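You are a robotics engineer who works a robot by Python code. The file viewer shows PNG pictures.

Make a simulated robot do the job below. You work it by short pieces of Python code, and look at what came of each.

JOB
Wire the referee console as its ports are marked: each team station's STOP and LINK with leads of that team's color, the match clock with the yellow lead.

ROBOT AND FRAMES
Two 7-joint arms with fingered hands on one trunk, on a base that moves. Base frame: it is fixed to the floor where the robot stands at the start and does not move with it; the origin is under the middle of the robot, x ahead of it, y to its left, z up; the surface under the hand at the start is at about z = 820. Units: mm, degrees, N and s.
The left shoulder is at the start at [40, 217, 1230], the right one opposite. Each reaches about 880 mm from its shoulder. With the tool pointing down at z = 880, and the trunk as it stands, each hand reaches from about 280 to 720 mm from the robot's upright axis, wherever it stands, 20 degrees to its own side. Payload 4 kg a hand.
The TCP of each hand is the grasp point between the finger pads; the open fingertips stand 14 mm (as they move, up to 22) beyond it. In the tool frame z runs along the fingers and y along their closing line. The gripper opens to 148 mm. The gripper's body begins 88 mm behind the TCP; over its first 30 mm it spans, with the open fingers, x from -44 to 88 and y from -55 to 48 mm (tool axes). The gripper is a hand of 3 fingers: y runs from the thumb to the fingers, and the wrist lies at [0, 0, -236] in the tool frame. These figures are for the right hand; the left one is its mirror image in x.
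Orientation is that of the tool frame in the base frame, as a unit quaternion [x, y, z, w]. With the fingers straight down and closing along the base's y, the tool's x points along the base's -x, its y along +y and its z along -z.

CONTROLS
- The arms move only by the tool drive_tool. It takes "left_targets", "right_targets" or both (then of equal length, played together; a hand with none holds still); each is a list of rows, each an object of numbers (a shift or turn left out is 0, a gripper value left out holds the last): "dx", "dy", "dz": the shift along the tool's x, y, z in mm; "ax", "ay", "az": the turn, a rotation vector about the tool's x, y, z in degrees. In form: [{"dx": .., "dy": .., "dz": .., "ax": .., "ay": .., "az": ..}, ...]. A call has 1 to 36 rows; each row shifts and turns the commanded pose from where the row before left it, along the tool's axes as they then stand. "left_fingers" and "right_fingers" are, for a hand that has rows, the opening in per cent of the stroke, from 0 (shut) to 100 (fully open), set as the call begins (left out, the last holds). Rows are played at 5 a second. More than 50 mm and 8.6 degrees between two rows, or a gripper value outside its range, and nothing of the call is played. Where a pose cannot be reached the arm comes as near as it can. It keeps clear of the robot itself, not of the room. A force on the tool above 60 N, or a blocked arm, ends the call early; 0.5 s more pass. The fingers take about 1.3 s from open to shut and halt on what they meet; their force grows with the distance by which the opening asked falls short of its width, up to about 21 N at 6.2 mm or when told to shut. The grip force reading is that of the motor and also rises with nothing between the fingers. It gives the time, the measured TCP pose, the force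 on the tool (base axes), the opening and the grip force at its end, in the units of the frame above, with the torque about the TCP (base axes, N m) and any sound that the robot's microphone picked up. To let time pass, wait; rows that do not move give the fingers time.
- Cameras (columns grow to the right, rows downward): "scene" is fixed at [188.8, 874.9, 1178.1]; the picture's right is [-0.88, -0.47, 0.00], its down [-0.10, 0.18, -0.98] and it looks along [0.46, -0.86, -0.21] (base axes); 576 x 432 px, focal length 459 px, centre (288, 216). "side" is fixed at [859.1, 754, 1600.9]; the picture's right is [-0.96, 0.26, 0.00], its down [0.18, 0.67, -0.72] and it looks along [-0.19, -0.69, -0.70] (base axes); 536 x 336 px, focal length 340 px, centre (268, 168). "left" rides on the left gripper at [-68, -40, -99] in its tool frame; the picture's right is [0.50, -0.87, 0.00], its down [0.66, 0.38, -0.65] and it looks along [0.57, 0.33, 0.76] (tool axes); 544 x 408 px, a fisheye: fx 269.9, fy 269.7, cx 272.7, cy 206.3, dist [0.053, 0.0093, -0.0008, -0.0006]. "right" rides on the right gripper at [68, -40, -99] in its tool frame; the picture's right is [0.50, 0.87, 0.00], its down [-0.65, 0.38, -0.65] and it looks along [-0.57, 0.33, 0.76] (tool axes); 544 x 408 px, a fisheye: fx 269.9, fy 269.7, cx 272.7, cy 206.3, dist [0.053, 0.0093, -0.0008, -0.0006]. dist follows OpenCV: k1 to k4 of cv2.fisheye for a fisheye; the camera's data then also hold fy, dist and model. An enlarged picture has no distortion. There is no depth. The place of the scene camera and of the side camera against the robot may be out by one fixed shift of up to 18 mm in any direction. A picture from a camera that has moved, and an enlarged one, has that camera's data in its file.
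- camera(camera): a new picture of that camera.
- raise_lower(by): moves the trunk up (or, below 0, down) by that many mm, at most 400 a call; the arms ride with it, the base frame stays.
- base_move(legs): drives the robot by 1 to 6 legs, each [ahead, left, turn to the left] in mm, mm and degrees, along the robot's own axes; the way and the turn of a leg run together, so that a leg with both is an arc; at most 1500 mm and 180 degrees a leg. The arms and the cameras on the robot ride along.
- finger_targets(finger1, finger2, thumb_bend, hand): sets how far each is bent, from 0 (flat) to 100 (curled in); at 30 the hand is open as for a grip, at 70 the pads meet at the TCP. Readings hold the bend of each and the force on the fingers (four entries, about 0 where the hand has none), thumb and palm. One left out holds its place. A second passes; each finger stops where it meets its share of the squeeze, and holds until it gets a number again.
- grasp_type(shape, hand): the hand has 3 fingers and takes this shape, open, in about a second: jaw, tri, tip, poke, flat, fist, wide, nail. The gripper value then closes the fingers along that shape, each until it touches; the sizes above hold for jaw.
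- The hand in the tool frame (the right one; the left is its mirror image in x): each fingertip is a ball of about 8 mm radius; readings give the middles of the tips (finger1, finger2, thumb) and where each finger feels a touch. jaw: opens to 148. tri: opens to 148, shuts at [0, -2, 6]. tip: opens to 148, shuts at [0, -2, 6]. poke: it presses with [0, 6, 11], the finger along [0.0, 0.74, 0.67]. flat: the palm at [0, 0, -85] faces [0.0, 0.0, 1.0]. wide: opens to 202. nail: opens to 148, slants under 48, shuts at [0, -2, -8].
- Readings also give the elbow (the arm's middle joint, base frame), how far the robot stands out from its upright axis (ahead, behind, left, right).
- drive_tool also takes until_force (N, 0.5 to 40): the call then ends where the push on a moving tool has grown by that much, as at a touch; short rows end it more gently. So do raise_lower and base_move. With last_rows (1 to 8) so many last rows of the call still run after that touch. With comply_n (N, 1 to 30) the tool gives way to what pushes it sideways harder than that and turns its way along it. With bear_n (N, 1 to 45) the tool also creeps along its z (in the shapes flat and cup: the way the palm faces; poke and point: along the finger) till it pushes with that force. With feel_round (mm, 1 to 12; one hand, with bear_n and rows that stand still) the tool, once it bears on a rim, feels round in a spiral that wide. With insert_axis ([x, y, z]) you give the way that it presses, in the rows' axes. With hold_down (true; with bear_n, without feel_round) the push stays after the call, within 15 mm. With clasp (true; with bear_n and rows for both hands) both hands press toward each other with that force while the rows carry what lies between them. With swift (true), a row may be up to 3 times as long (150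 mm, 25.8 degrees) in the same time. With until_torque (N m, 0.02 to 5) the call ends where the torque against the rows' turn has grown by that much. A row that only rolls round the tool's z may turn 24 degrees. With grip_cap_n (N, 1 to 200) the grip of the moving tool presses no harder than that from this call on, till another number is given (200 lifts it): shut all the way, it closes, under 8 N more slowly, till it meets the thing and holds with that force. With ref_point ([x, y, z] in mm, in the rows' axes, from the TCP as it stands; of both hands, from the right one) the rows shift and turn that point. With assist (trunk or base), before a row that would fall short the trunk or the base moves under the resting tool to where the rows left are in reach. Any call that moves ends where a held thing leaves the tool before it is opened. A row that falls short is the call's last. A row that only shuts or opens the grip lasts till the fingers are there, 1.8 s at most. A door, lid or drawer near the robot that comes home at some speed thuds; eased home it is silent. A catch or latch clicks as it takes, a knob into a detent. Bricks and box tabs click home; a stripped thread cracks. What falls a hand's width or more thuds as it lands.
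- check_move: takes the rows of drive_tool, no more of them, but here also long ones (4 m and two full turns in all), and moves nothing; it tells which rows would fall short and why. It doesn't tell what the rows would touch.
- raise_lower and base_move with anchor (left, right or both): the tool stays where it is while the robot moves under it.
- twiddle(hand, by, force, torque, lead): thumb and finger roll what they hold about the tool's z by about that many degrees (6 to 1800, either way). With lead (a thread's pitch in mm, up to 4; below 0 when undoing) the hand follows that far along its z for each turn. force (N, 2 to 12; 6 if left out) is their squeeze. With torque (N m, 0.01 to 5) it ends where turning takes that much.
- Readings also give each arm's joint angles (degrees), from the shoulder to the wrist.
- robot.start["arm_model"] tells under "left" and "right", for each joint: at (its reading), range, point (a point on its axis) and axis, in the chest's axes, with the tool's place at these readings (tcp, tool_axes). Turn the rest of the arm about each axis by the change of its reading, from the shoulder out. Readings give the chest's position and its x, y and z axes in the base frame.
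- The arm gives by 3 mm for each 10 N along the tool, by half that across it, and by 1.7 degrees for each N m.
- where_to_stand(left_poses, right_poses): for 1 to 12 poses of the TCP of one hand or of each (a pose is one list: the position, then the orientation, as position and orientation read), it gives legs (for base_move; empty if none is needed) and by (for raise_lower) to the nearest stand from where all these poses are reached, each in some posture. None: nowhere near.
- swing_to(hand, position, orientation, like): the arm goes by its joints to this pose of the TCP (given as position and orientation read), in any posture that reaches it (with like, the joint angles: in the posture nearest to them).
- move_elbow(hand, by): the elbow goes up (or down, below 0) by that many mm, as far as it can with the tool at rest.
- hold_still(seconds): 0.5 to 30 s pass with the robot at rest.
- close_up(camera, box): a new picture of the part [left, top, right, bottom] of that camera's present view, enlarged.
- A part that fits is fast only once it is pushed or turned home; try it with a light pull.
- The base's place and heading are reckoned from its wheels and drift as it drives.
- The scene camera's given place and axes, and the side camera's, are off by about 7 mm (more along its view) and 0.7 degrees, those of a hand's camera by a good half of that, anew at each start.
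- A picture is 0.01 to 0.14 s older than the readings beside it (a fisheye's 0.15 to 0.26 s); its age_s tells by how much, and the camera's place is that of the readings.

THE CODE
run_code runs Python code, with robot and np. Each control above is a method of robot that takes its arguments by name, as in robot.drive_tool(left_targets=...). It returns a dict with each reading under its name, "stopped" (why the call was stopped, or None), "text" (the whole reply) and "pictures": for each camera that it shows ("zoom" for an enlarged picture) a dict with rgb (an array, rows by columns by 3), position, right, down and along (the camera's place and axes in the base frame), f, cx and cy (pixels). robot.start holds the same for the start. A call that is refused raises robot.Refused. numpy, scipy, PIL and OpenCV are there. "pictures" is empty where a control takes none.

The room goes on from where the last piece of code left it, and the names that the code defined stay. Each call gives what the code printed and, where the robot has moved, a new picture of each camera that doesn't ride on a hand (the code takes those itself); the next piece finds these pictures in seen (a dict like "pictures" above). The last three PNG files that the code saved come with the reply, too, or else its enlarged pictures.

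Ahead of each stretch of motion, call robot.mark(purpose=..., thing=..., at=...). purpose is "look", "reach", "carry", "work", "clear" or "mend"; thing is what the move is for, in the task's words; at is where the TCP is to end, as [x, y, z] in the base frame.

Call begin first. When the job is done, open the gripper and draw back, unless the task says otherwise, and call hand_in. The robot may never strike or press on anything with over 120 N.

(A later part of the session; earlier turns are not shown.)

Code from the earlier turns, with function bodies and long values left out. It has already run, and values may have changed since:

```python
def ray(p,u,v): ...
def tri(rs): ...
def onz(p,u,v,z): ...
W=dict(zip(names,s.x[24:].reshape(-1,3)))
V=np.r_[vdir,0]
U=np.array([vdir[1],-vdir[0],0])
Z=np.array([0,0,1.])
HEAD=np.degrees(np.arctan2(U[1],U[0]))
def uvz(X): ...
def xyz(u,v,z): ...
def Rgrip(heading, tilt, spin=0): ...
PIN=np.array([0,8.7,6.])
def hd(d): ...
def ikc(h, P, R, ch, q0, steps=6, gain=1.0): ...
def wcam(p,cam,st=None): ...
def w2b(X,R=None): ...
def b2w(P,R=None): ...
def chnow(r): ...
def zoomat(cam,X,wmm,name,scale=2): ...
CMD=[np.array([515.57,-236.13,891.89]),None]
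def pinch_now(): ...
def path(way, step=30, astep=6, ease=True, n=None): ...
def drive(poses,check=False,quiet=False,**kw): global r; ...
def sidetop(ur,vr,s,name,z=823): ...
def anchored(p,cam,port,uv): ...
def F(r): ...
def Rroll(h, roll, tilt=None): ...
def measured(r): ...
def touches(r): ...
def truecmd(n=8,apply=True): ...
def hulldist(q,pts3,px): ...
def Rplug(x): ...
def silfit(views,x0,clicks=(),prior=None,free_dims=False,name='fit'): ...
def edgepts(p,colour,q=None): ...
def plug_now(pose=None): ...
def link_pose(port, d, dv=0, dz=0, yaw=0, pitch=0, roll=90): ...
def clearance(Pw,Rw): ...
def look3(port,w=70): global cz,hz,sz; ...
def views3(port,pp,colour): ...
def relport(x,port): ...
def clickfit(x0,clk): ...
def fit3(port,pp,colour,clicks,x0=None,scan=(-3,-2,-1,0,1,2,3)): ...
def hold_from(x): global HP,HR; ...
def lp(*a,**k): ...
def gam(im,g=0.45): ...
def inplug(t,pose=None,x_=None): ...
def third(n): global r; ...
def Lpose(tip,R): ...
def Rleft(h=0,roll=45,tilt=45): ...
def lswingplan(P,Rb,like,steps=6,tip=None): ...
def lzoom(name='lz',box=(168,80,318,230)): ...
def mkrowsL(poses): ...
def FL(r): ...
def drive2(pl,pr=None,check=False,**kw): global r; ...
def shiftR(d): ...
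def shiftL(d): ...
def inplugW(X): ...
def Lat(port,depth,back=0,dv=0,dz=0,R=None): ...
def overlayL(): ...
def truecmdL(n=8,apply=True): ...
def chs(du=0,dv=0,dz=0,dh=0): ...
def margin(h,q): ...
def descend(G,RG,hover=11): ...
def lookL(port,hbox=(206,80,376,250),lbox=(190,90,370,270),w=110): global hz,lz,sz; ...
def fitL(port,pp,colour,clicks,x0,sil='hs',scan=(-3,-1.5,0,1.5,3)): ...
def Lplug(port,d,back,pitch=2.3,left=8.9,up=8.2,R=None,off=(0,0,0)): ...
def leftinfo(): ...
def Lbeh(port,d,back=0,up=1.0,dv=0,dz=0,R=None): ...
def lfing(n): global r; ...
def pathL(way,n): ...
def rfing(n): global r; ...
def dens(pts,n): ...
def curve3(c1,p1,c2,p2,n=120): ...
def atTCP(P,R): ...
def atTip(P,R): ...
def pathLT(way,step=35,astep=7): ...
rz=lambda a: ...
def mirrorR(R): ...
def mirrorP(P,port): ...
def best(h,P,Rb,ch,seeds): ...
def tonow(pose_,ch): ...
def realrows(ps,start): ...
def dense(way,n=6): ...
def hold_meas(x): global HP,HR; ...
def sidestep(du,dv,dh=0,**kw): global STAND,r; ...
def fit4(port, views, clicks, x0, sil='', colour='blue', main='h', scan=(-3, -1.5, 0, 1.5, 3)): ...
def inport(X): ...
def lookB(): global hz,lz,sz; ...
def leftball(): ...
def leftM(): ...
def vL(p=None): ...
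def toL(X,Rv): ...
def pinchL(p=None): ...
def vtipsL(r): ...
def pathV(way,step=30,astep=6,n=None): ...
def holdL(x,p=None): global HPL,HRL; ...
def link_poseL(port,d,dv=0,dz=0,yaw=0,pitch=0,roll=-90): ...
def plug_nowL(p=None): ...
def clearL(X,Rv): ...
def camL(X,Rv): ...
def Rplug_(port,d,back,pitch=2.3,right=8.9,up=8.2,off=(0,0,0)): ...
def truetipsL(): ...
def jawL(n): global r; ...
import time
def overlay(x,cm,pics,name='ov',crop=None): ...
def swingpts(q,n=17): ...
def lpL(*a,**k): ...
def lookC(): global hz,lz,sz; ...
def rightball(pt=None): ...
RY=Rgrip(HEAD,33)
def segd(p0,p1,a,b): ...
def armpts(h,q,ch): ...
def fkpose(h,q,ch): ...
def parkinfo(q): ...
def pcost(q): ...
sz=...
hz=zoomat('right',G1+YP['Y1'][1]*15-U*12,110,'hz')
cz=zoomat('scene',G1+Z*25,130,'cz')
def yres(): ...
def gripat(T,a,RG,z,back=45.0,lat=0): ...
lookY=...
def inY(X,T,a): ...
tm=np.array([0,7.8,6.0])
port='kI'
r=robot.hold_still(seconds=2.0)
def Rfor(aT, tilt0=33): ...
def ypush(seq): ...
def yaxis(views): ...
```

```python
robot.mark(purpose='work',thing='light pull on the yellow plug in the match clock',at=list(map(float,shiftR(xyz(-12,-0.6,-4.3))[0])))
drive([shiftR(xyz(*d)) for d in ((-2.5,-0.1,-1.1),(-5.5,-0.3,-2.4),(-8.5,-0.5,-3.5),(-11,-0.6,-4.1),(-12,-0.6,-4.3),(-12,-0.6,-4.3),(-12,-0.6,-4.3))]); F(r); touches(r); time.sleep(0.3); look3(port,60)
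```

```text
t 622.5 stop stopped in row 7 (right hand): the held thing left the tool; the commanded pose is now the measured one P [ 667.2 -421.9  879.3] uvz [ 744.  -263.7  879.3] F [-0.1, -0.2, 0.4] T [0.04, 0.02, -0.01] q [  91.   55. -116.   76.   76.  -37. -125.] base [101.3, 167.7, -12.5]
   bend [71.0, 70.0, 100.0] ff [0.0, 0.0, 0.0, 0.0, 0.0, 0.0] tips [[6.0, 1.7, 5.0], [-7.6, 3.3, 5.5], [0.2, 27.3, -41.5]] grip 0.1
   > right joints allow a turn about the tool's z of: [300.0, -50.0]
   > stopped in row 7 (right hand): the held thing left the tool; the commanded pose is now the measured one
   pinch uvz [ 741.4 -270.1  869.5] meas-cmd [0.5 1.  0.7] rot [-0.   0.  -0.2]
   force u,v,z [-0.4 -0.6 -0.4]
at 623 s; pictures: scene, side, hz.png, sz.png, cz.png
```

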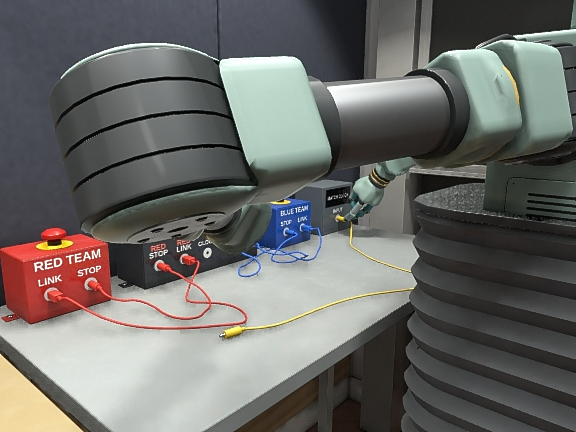

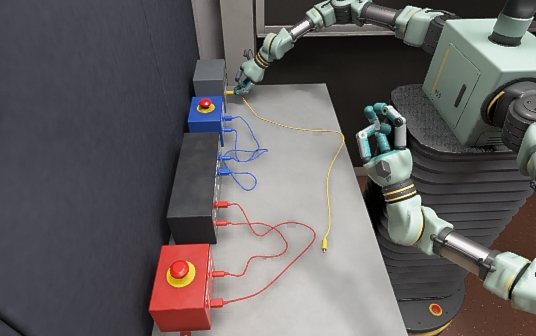

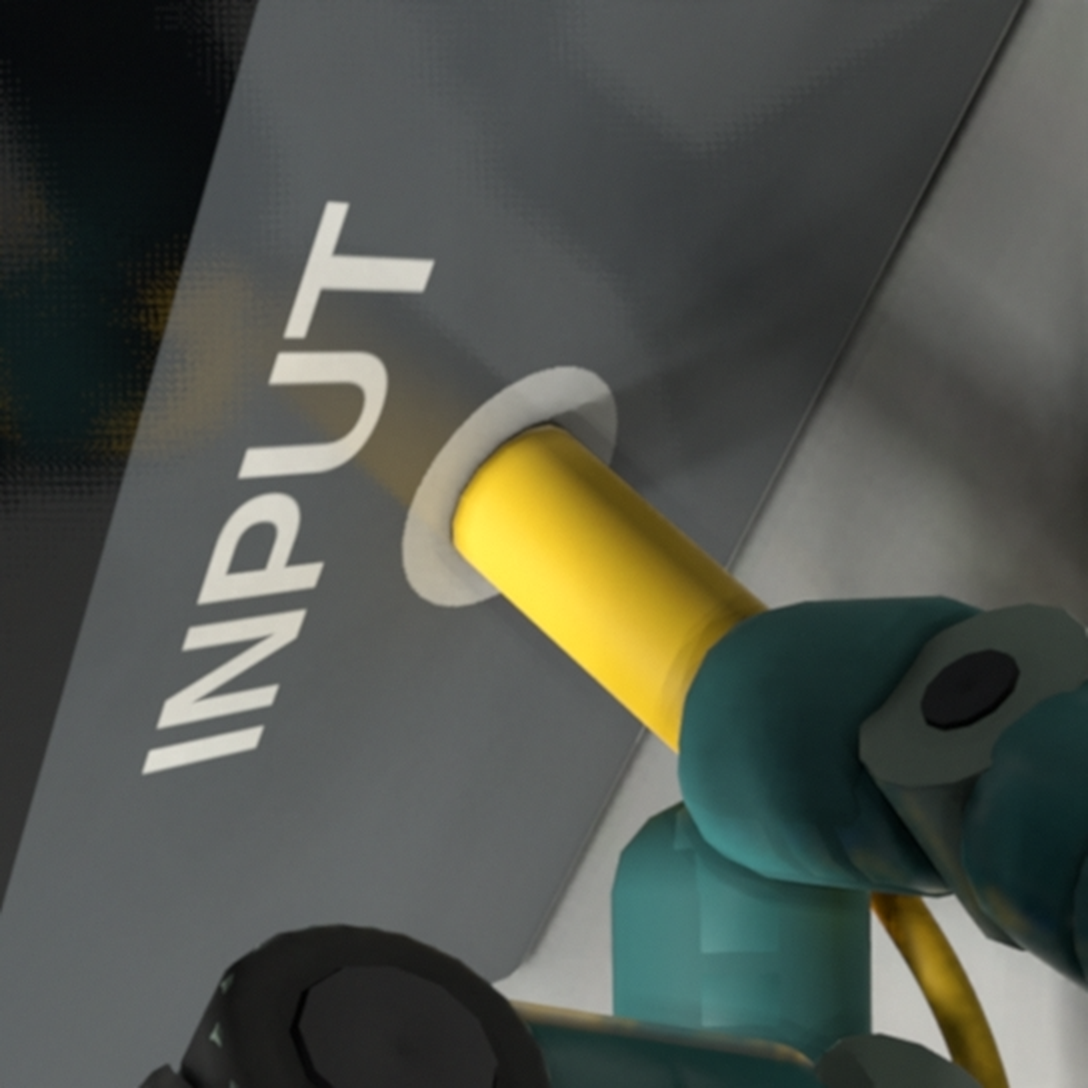

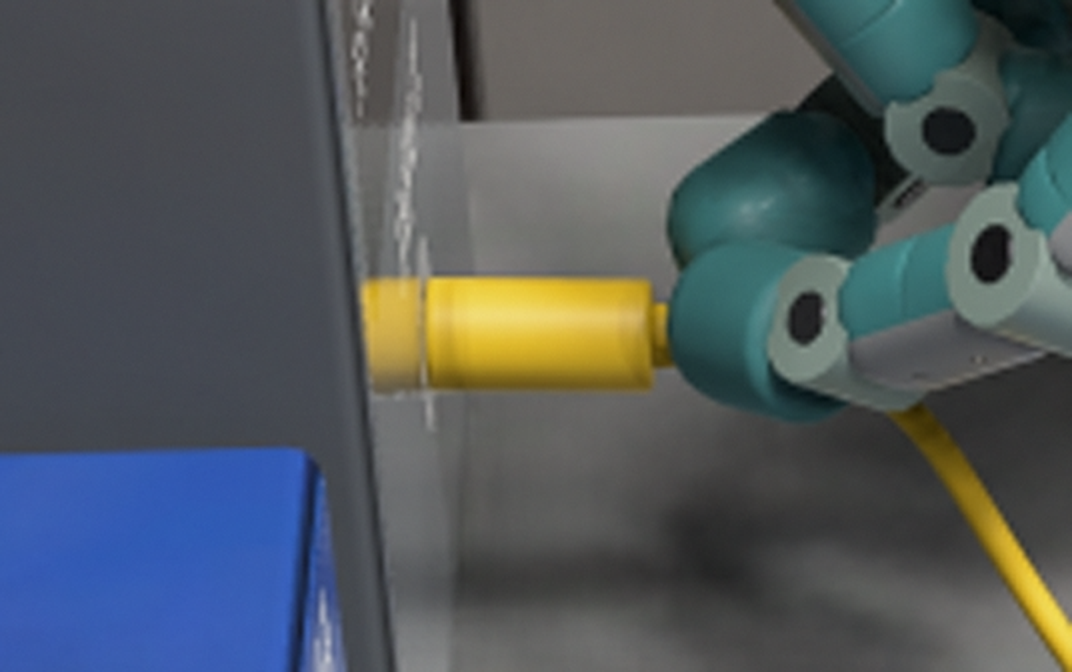

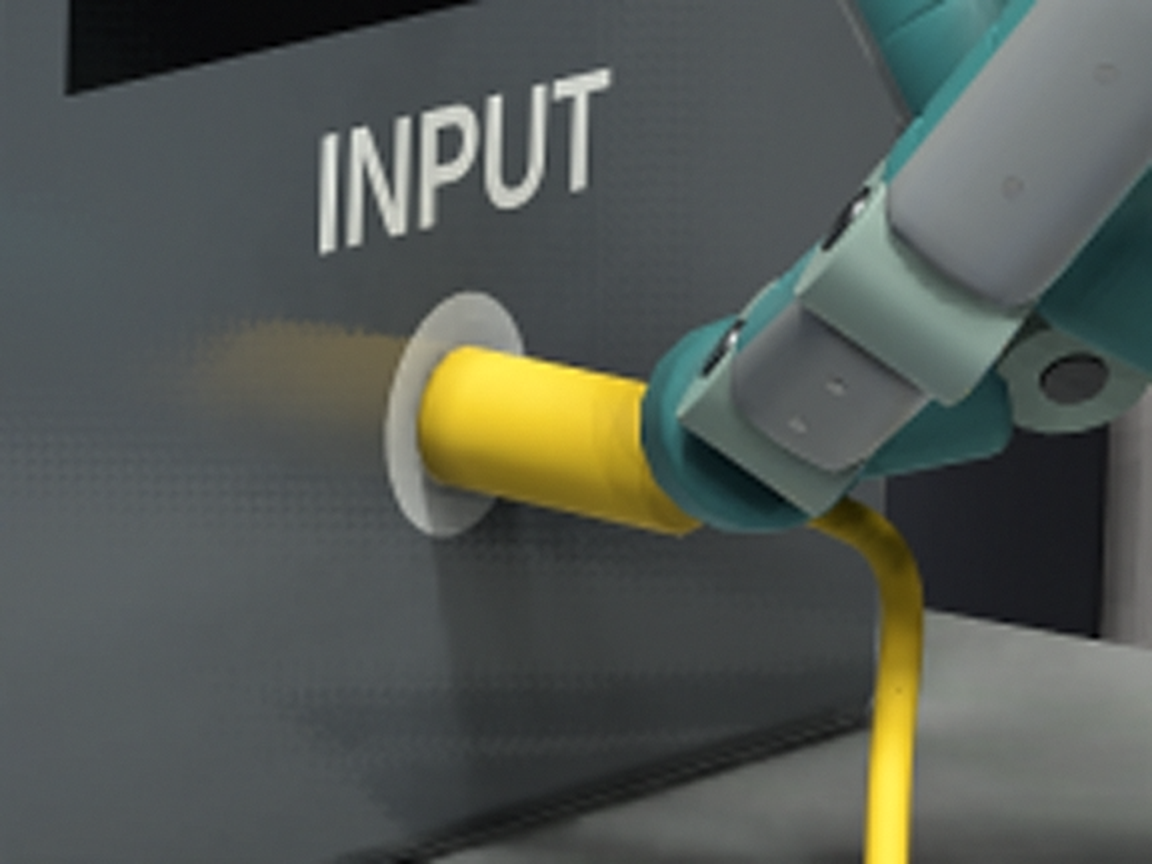

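```python
truecmd()
CY=xyz(503,432,827); s2=zoomat('side',CY,100,'s2'); c2=zoomat('scene',CY,100,'c2')
tv=sidetop((360,800),(-340,560),1.25,'tv')
```

```text
true cmd - CMD [-0.3  0.1 -0. ] sd 0.27
at 623 s; pictures: scene, side, s2.png, c2.png, tv.png
```

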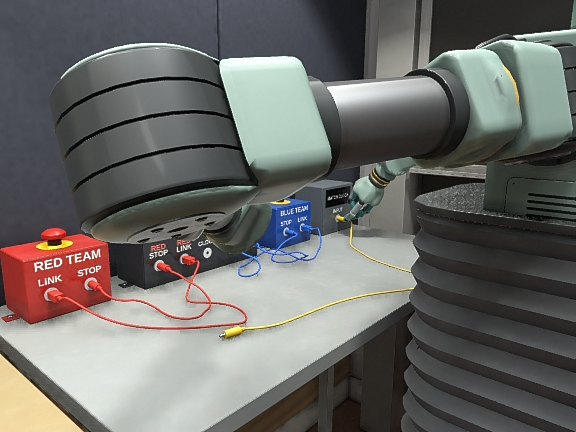

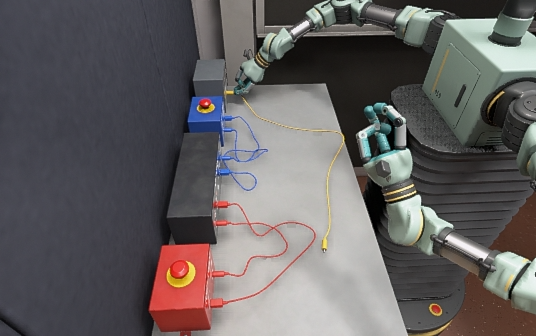

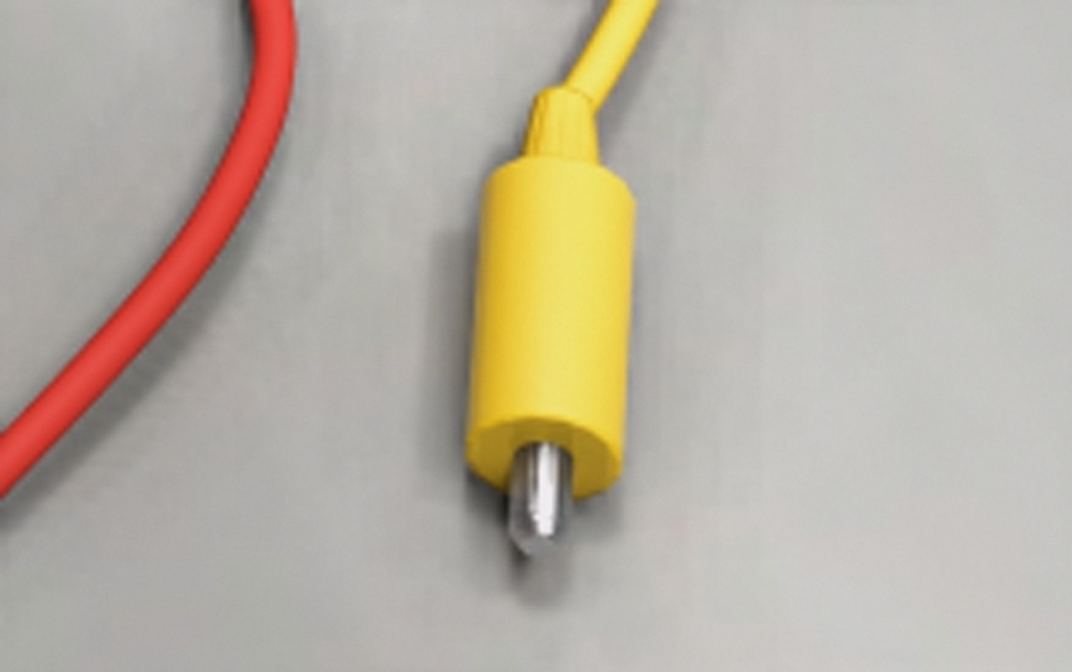

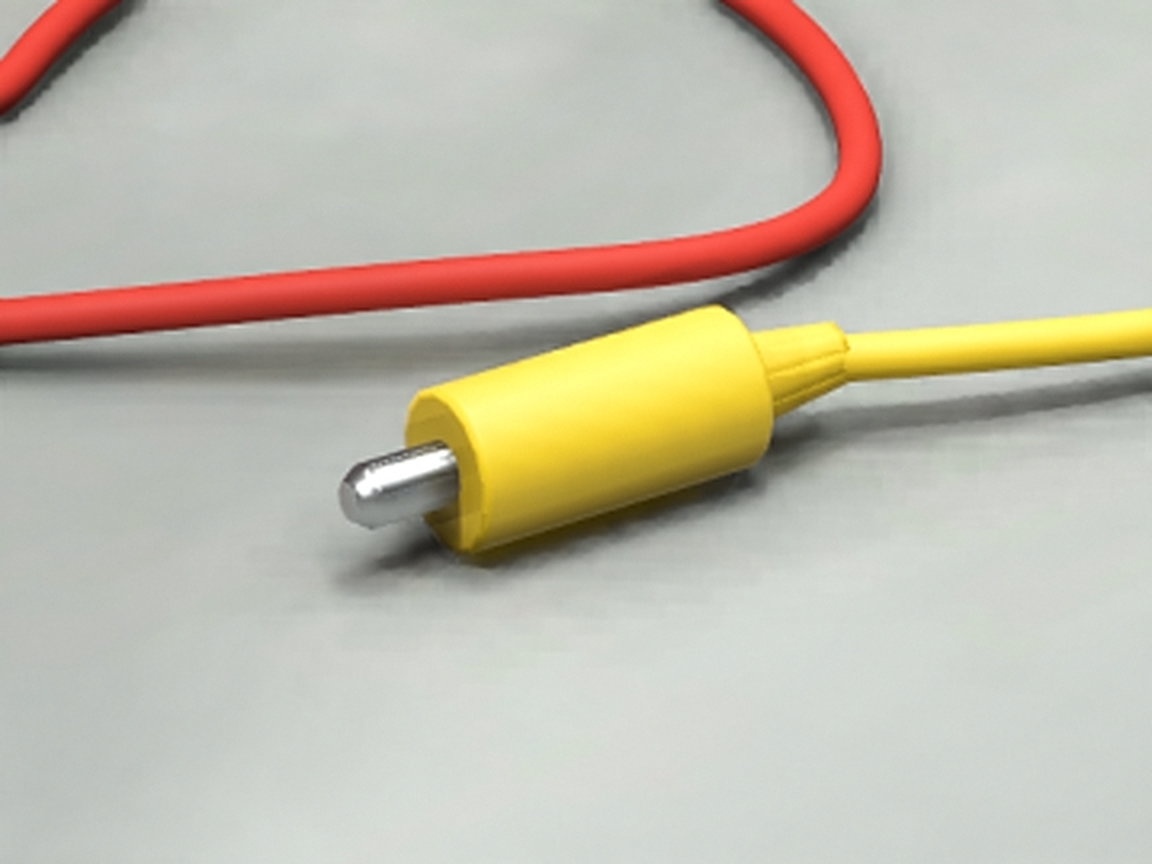

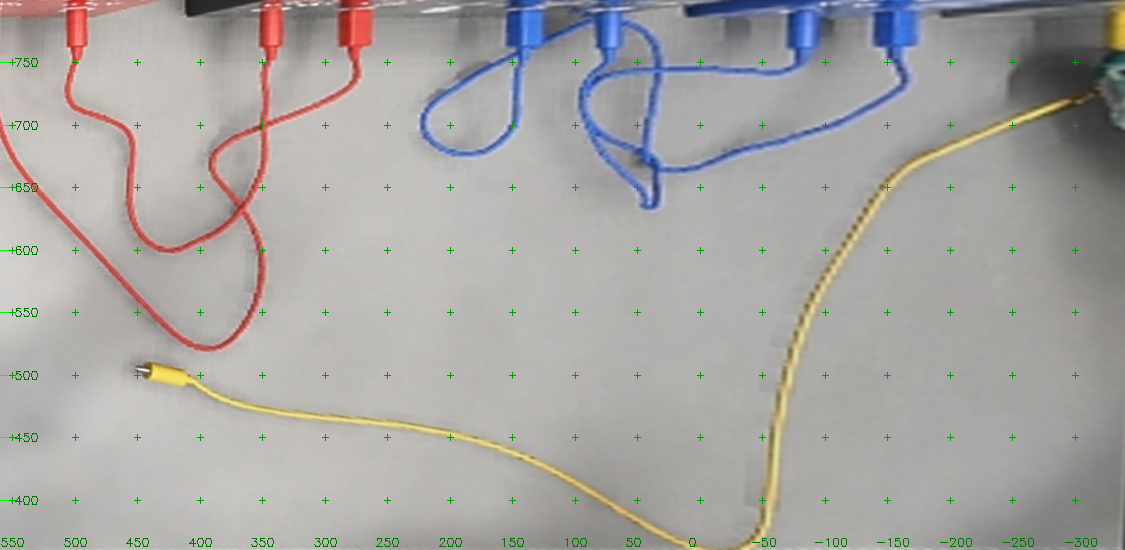

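```python
qs,qc=wcam(s2,'side'),wcam(c2,'scene')
T2,e=tri([ray(qs,538,546),ray(qc,352,504)]); Rr,e2=tri([ray(qs,568,105),ray(qc,843,352)]); a2=(T2-Rr)*[1,1,0]; a2/=np.linalg.norm(a2); h2=hd(a2)-HEAD
print(uvz(T2),np.round(e,2),uvz(Rr),np.round(e2,2),h2)
RG2=Rroll(h2,1.0,33); print(np.round([uvz(RG2[:,i]) for i in range(3)],3))
GG=gripat(T2,a2,RG2,830.0,back=45.6,lat=0.8); print(uvz(GG))
X0,R0=pinch_now()
way=[(X0+xyz(-12,0,25),R0),(xyz(650,-215,925),Rgrip(HEAD+0,36)),(xyz(570,50,925),Rgrip(HEAD+25,34)),(xyz(505,300,900),Rgrip(HEAD+66,33)),(GG-a2*6+Z*36,RG2),(GG+Z*13,RG2)]
ps=path(way,step=40,astep=7.5); ps+=[ps[-1]]; print(len(ps))
ch=chnow(r); q=np.array(r['right_joint angles']); A=armpts('left',np.array(r['left_joint angles']),ch)
for i,p_ in enumerate(ps):
    q,e,el=ikc('right',*p_,ch,q,2); B=armpts('right',q,ch)
    if i%3==0 or i==len(ps)-1: print(uvz(b2w(p_[0])).round(),q.round().astype(int),round(e,1),uvz(B[1]).round(),round(min(segd(A[j],A[j+1],B[k],B[k+1]) for j in (1,2) for k in (1,2))))
drive(ps,check=True)
```

```text
[506.5 453.6 827.3] [0.1 0.1] [496.2 407.9 827.7] [0.2 0.2] 77.20380161254944
[[ 1.  -0.2 -0. ]
 [-0.2 -0.8 -0.5]
 [ 0.1  0.5 -0.8]]
[494.7 405.3 827.7]
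26
[ 737. -271.  898.] [  91   56 -113   78   78  -41 -126] 0.2 [ 331. -324. 1174.] 657
[ 678. -243.  930.] [  91   65 -104   96   78  -56 -120] 0.2 [ 288. -353. 1178.] 622
[ 635. -166.  935.] [  86   65  -96  110   77  -67 -112] 0.1 [ 285. -354. 1167.] 557
[603. -56. 935.] [  80   58  -88  121   76  -77 -103] 0.1 [ 324. -327. 1145.] 469
[570.  63. 935.] [ 75  44 -82 126  79 -89 -97] 0.2 [ 382. -266. 1113.] 373
[539. 178. 928.] [  73   30  -81  123   80  -90 -106] 0.1 [ 424. -191. 1089.] 292
[512. 282. 913.] [  74   17  -84  113   81  -82 -121] 0.1 [ 450. -110. 1083.] 222
[496. 375. 892.] [  73    4  -87   99   82  -75 -134] 0.1 [ 455.  -27. 1076.] 165
[496. 409. 850.] [  70   -1  -90   89   81  -68 -145] 0.2 [ 447.    5. 1058.] 179
[496. 409. 850.] [  70   -1  -90   89   81  -68 -145] 0.1 [ 447.    5. 1058.] 179
check: every row is in reach
right fingertips at the last pose, as now bent (base frame): [[583.0, 294.0, 845.0], [570.0, 298.0, 843.0], [558.0, 254.0, 870.0]]
at 623 s; pictures: scene, side
```

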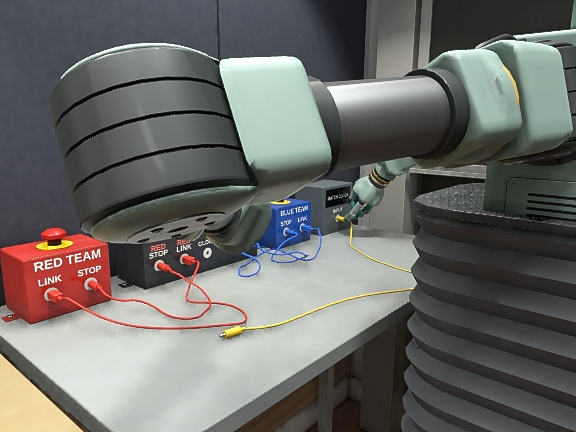

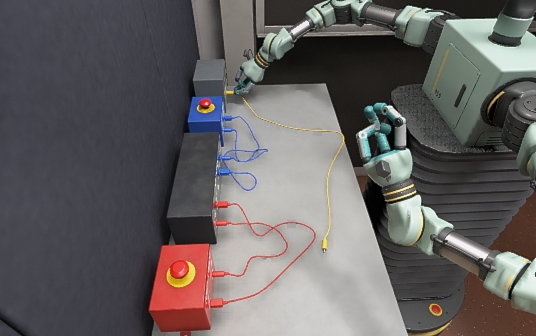

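```python
robot.mark(purpose='clear',thing='yellow plug in the match clock',at=list(map(float,ps[2][0])))
rfing(66)
robot.mark(purpose='reach',thing='yellow lead, second plug',at=list(map(float,w2b(GG-RG2@PIN,RG2)[0])))
drive(ps); truecmd(); time.sleep(0.3); k2=zoomat('side',W['kI']-U*25,110,None,1); lookY(T2-a2*32)
```

```text
t 623.6 [66.0, 66.0, 100.0] [[14.2, 7.2, 5.9], [-14.5, 7.7, 5.7]] ff [0.0, 0.1, 0.0, 0.0, 0.1, 0.0]
   force u,v,z [-0.2 -0.1  0.1]
t 630.1 stop None P [577.9 295.  851.2] uvz [498.3 415.6 851.2] F [0.2, -0.3, 0.0] T [0.01, -0.04, -0.02] q [  86.   -4. -110.   90.   82.  -46. -140.] base [101.3, 167.7, -12.5]
   bend [66.0, 66.0, 100.0] ff [0.1, 0.1, 0.1, 0.0, 0.0, 0.1] tips [[13.3, 7.4, 6.8], [-14.5, 7.7, 5.7], [-0.1, 28.4, -37.9]] grip 0.0
   > right joints allow a turn about the tool's z of: [320.0, -30.0]
   pinch uvz [496.2 404.4 840.9] meas-cmd [ 1.2 -1.1  0.2] rot [-0.2 -0.2  0. ]
   true cmd - CMD [ 0.4  0.1 -1. ] sd 0.25
at 630 s; pictures: scene, side, hz.png, sz.png, cz.png
```

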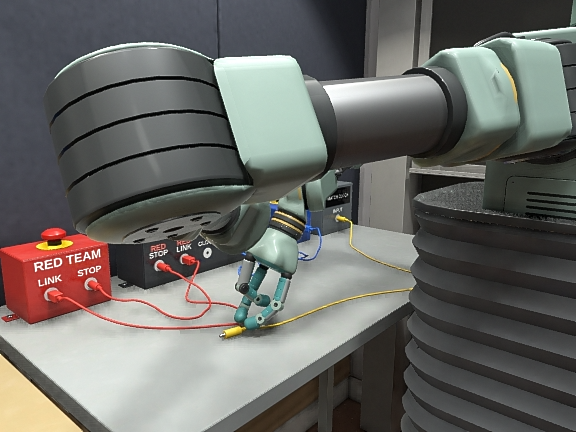

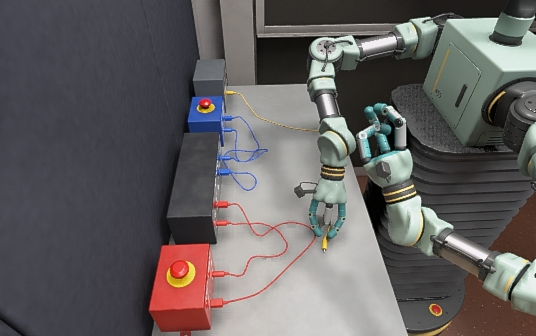

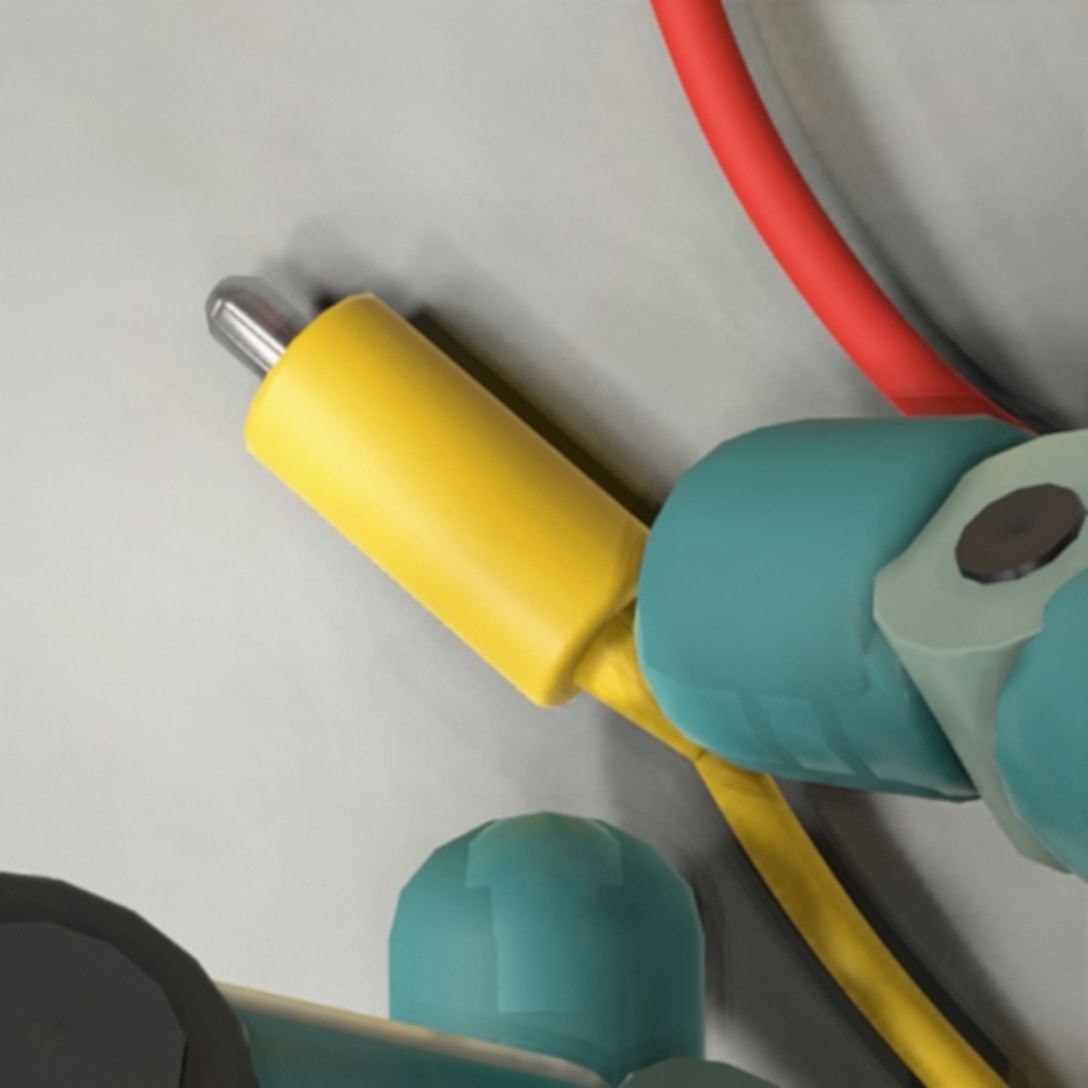

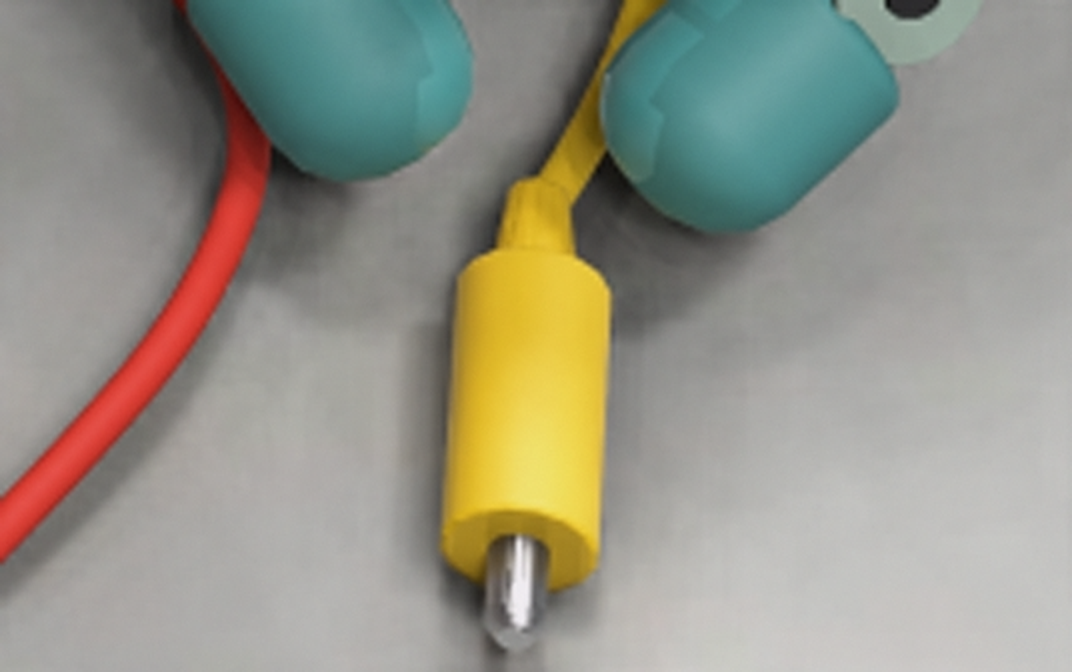

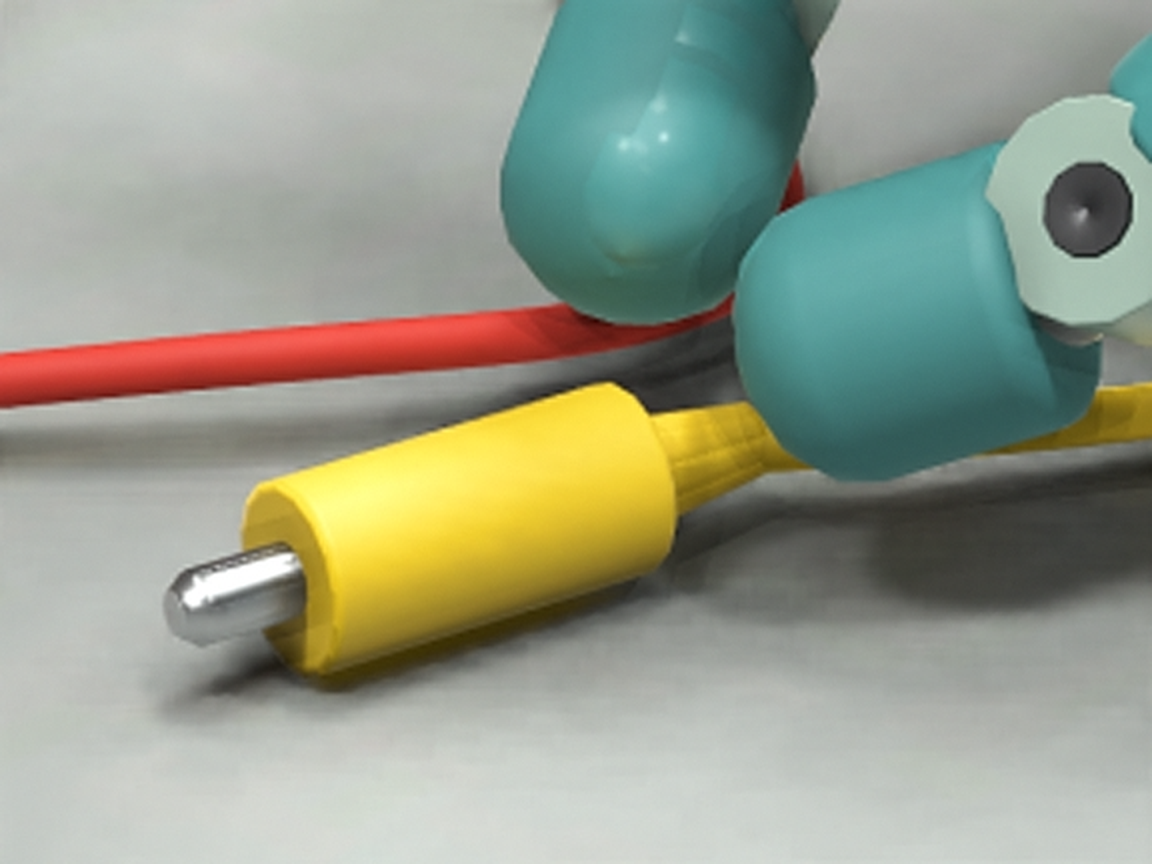

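```python
qs,qc,qh=wcam(sz,'side'),wcam(cz,'scene'),wcam(hz,'right')
B1,e1=tri([ray(qs,375,82),ray(qc,631,195)]); B2,e2=tri([ray(qs,704,130),ray(qc,873,343)])
print('f1',inY(B1,T2,a2),np.round(e1,1),'f2',inY(B2,T2,a2),np.round(e2,1),'mid',inY((B1+B2)/2,T2,a2))
Pm,Rm=b2w(*measured(r)); Pc,Rc_=b2w(*CMD)
print('meas',inY(Pm+Rm@tm,T2,a2),'cmd',inY(Pc+Rc_@tm,T2,a2)); print('hand cam tip',inY(onz(qh,218,289,T2[2]),T2,a2))
```

```text
f1 [-46.8 -16.8 840.6] [0.4 0.4] f2 [-48.5  12.9 839.4] [0.3 0.3] mid [-47.7  -1.9 840. ]
meas [-49.4  -0.8 841.4] cmd [-48.7   0.5 840.2]
hand cam tip [ -1.3   1.  827.3]
at 630 s; pictures: none, as the robot has not moved
```

```python
n2=np.cross(Z,a2); d=a2*0.3+n2*2.0
drive([shiftR(d*min(k/5,1)-Z*k) for k in (3,6,8.3,9.5,9.9,9.9)],quiet=True); F(r); touches(r)
rfing(68)
drive([shiftR(-Z*k) for k in (0.9,1.7,1.7)],quiet=True); F(r); touches(r); time.sleep(0.3); lookY(T2-a2*32)
```

```text
pinch uvz [493.1 406.6 829. ] meas-cmd [-0.   0.5 -0.8] rot [-0.2 -0.2  0. ]
   force u,v,z [ 1.  -0.6 -0.4]
   t 632.9 [68.0, 68.0, 100.0] [[9.5, 6.6, 6.3], [-10.4, 5.2, 5.0]] ff [0.1, 0.0, 0.1, 0.0, 0.1, 0.0]
   force u,v,z [-0.2 -0.1 -0. ]
   pinch uvz [493.3 406.4 828.3] meas-cmd [0.2 0.3 0.2] rot [-0.2 -0.2  0. ]
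   force u,v,z [ 0.2 -0.3  0.1]
   touch f1 x 3.3 down 10.1 fwd -0.6
at 634 s; pictures: scene, side, hz.png, sz.png, cz.png
```

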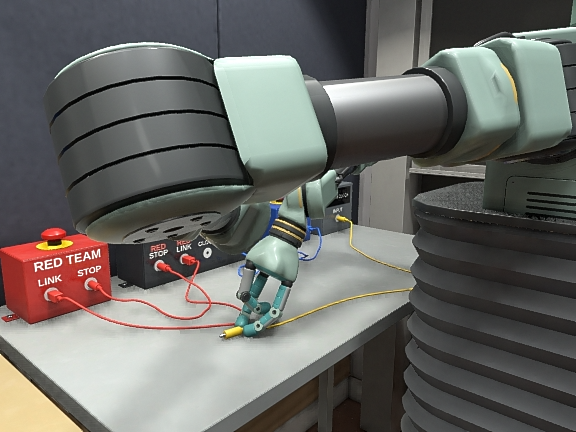

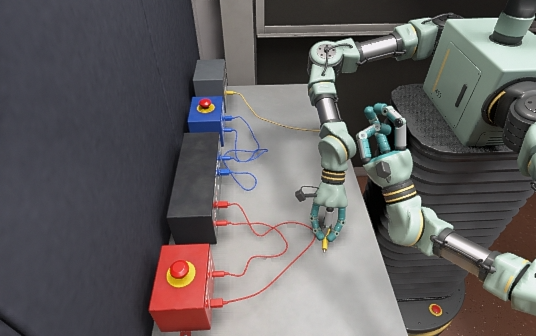

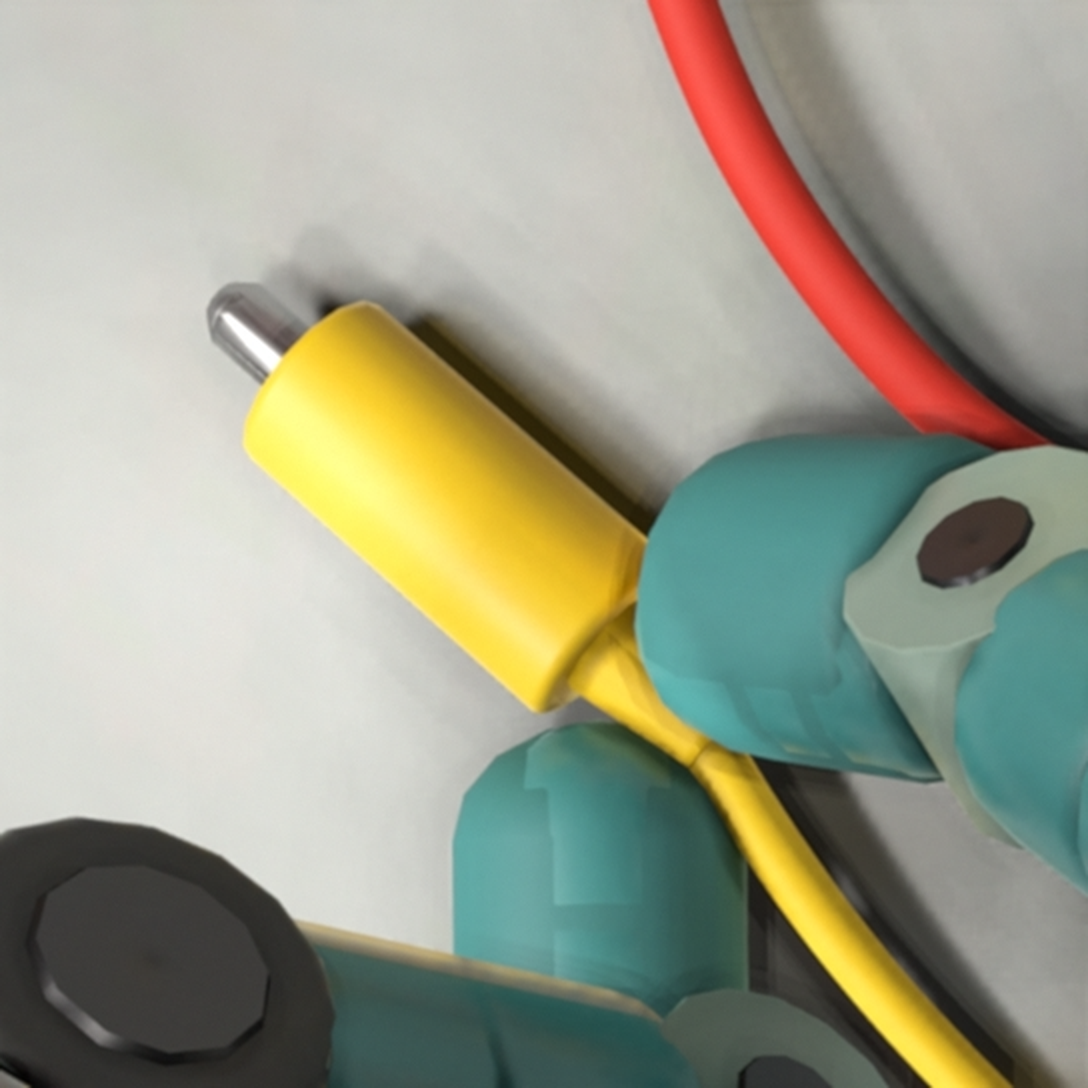

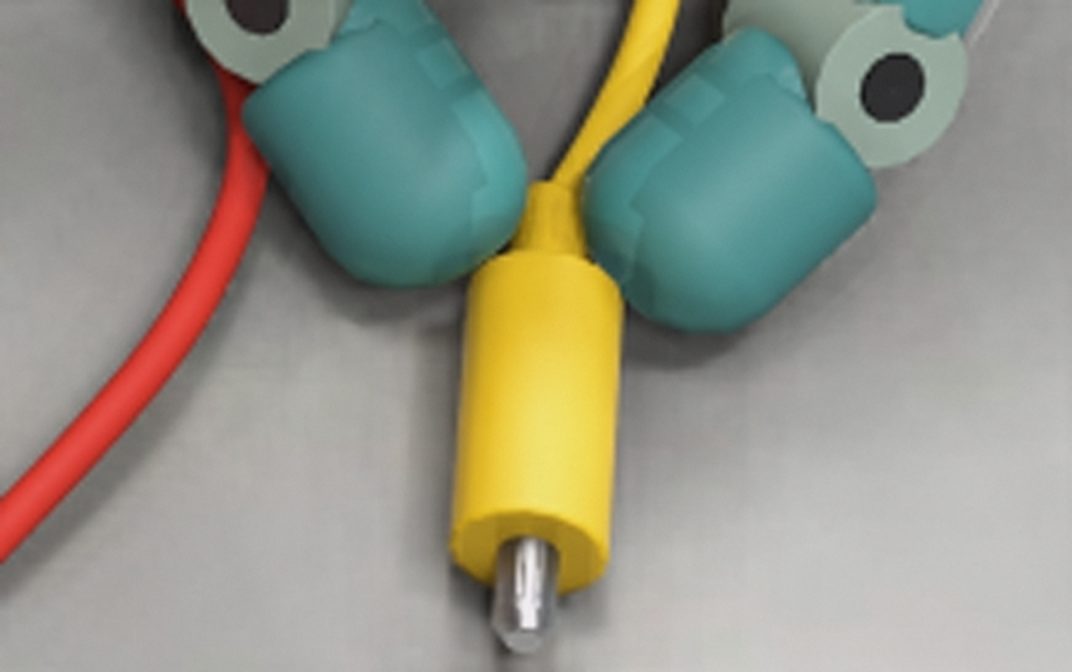

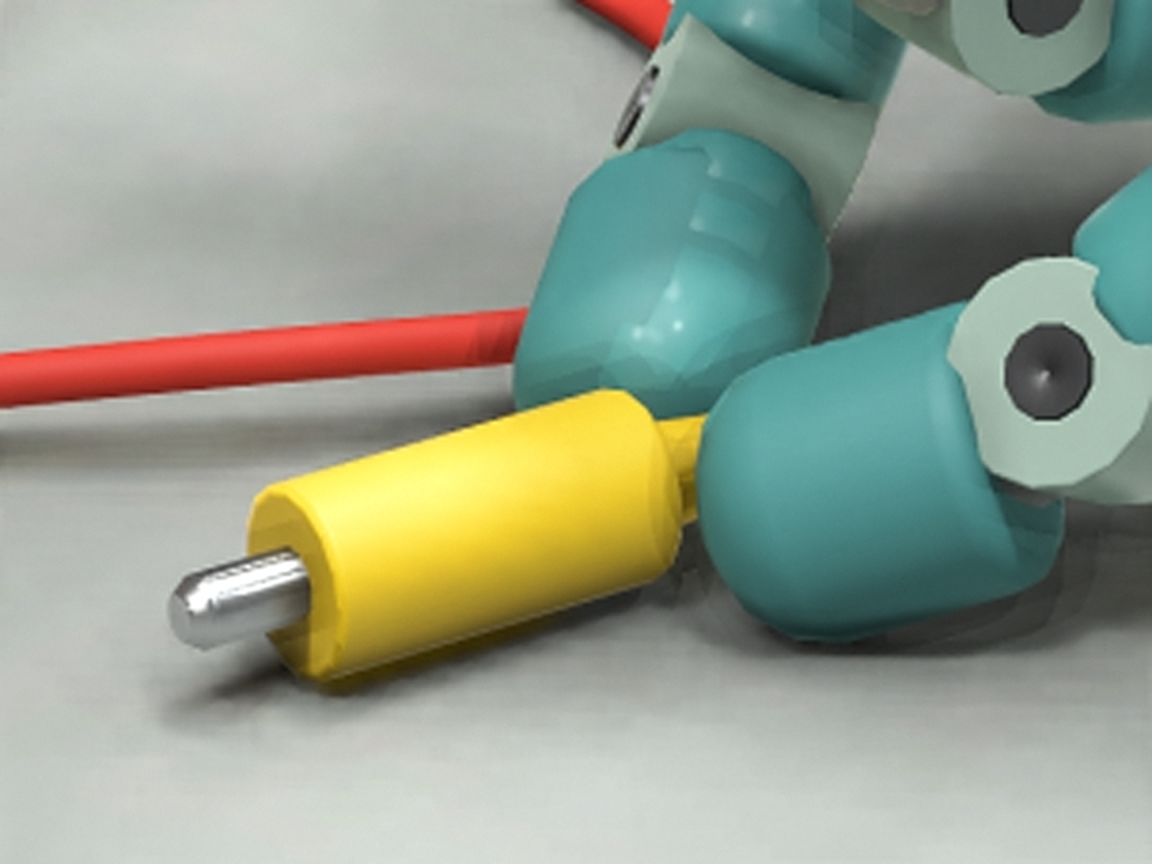

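```python
drive([shiftR(-Z*k) for k in (0.8,0.8)],quiet=True); F(r); touches(r)
rfing(71)
if min(r['right_finger forces'][:2])>4:
    port='cC'
    robot.mark(purpose='carry',thing='yellow plug to the console CLOCK port',at=list(map(float,w2b(W[port]-U*60-RY@PIN,RY)[0])))
    drive([shiftR(Z*k) for k in (1.5,4.5,9,15,20,22,22)]); F(r); touches(r)
time.sleep(0.3); lookY(T2-a2*30+Z*18)
```

```text
pinch uvz [493.3 405.1 827. ] meas-cmd [-0.1 -1.  -0.3] rot [-0.1 -0.2 -0. ]
   force u,v,z [-1.3 -0.4  3.6]
   touch f1 x 4.5 down 14.9 fwd 0.9
   touch f2 x -5.4 down 14.6 fwd 1.1
   t 636.6 [70.0, 69.0, 100.0] [[5.6, 6.1, 5.8], [-9.1, 4.6, 6.0]] ff [7.7, 6.0, 0.0, 0.0, 0.0, 0.1]
   touch f1 x 1.2 down 12.7 fwd 0.6
   touch f2 x -3.9 down 9.7 fwd 0.7
   force u,v,z [0.1 0.1 2.2]
t 638.3 stop None P [575.2 299.3 859.7] uvz [494.7 419.2 859.7] F [0.7, 0.1, 0.7] T [-0.02, 0.01, -0.01] q [  87.   -4. -110.   91.   83.  -46. -139.] base [101.3, 167.7, -12.5]
   bend [70.0, 68.0, 100.0] ff [4.9, 4.1, 0.1, 0.1, 0.0, 0.0] tips [[4.3, 8.0, 5.6], [-8.2, 7.5, 7.1], [0.0, 27.8, -41.0]] grip 4.0
   > right_touch: [[0.1, 9.5, 8.4], [-3.6, 7.8, 9.4], -]
   > right joints allow a turn about the tool's z of: [310.0, -30.0]
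   pinch uvz [492.9 407.4 850.1] meas-cmd [-0.   1.3  0.7] rot [-0.2 -0.2  0.1]
   force u,v,z [0.7 0.3 0.7]
   touch f1 x 0.1 down 12.3 fwd -3.0
   touch f2 x -3.6 down 12.2 fwd -1.0
at 638 s; pictures: scene, side, hz.png, sz.png, cz.png
```

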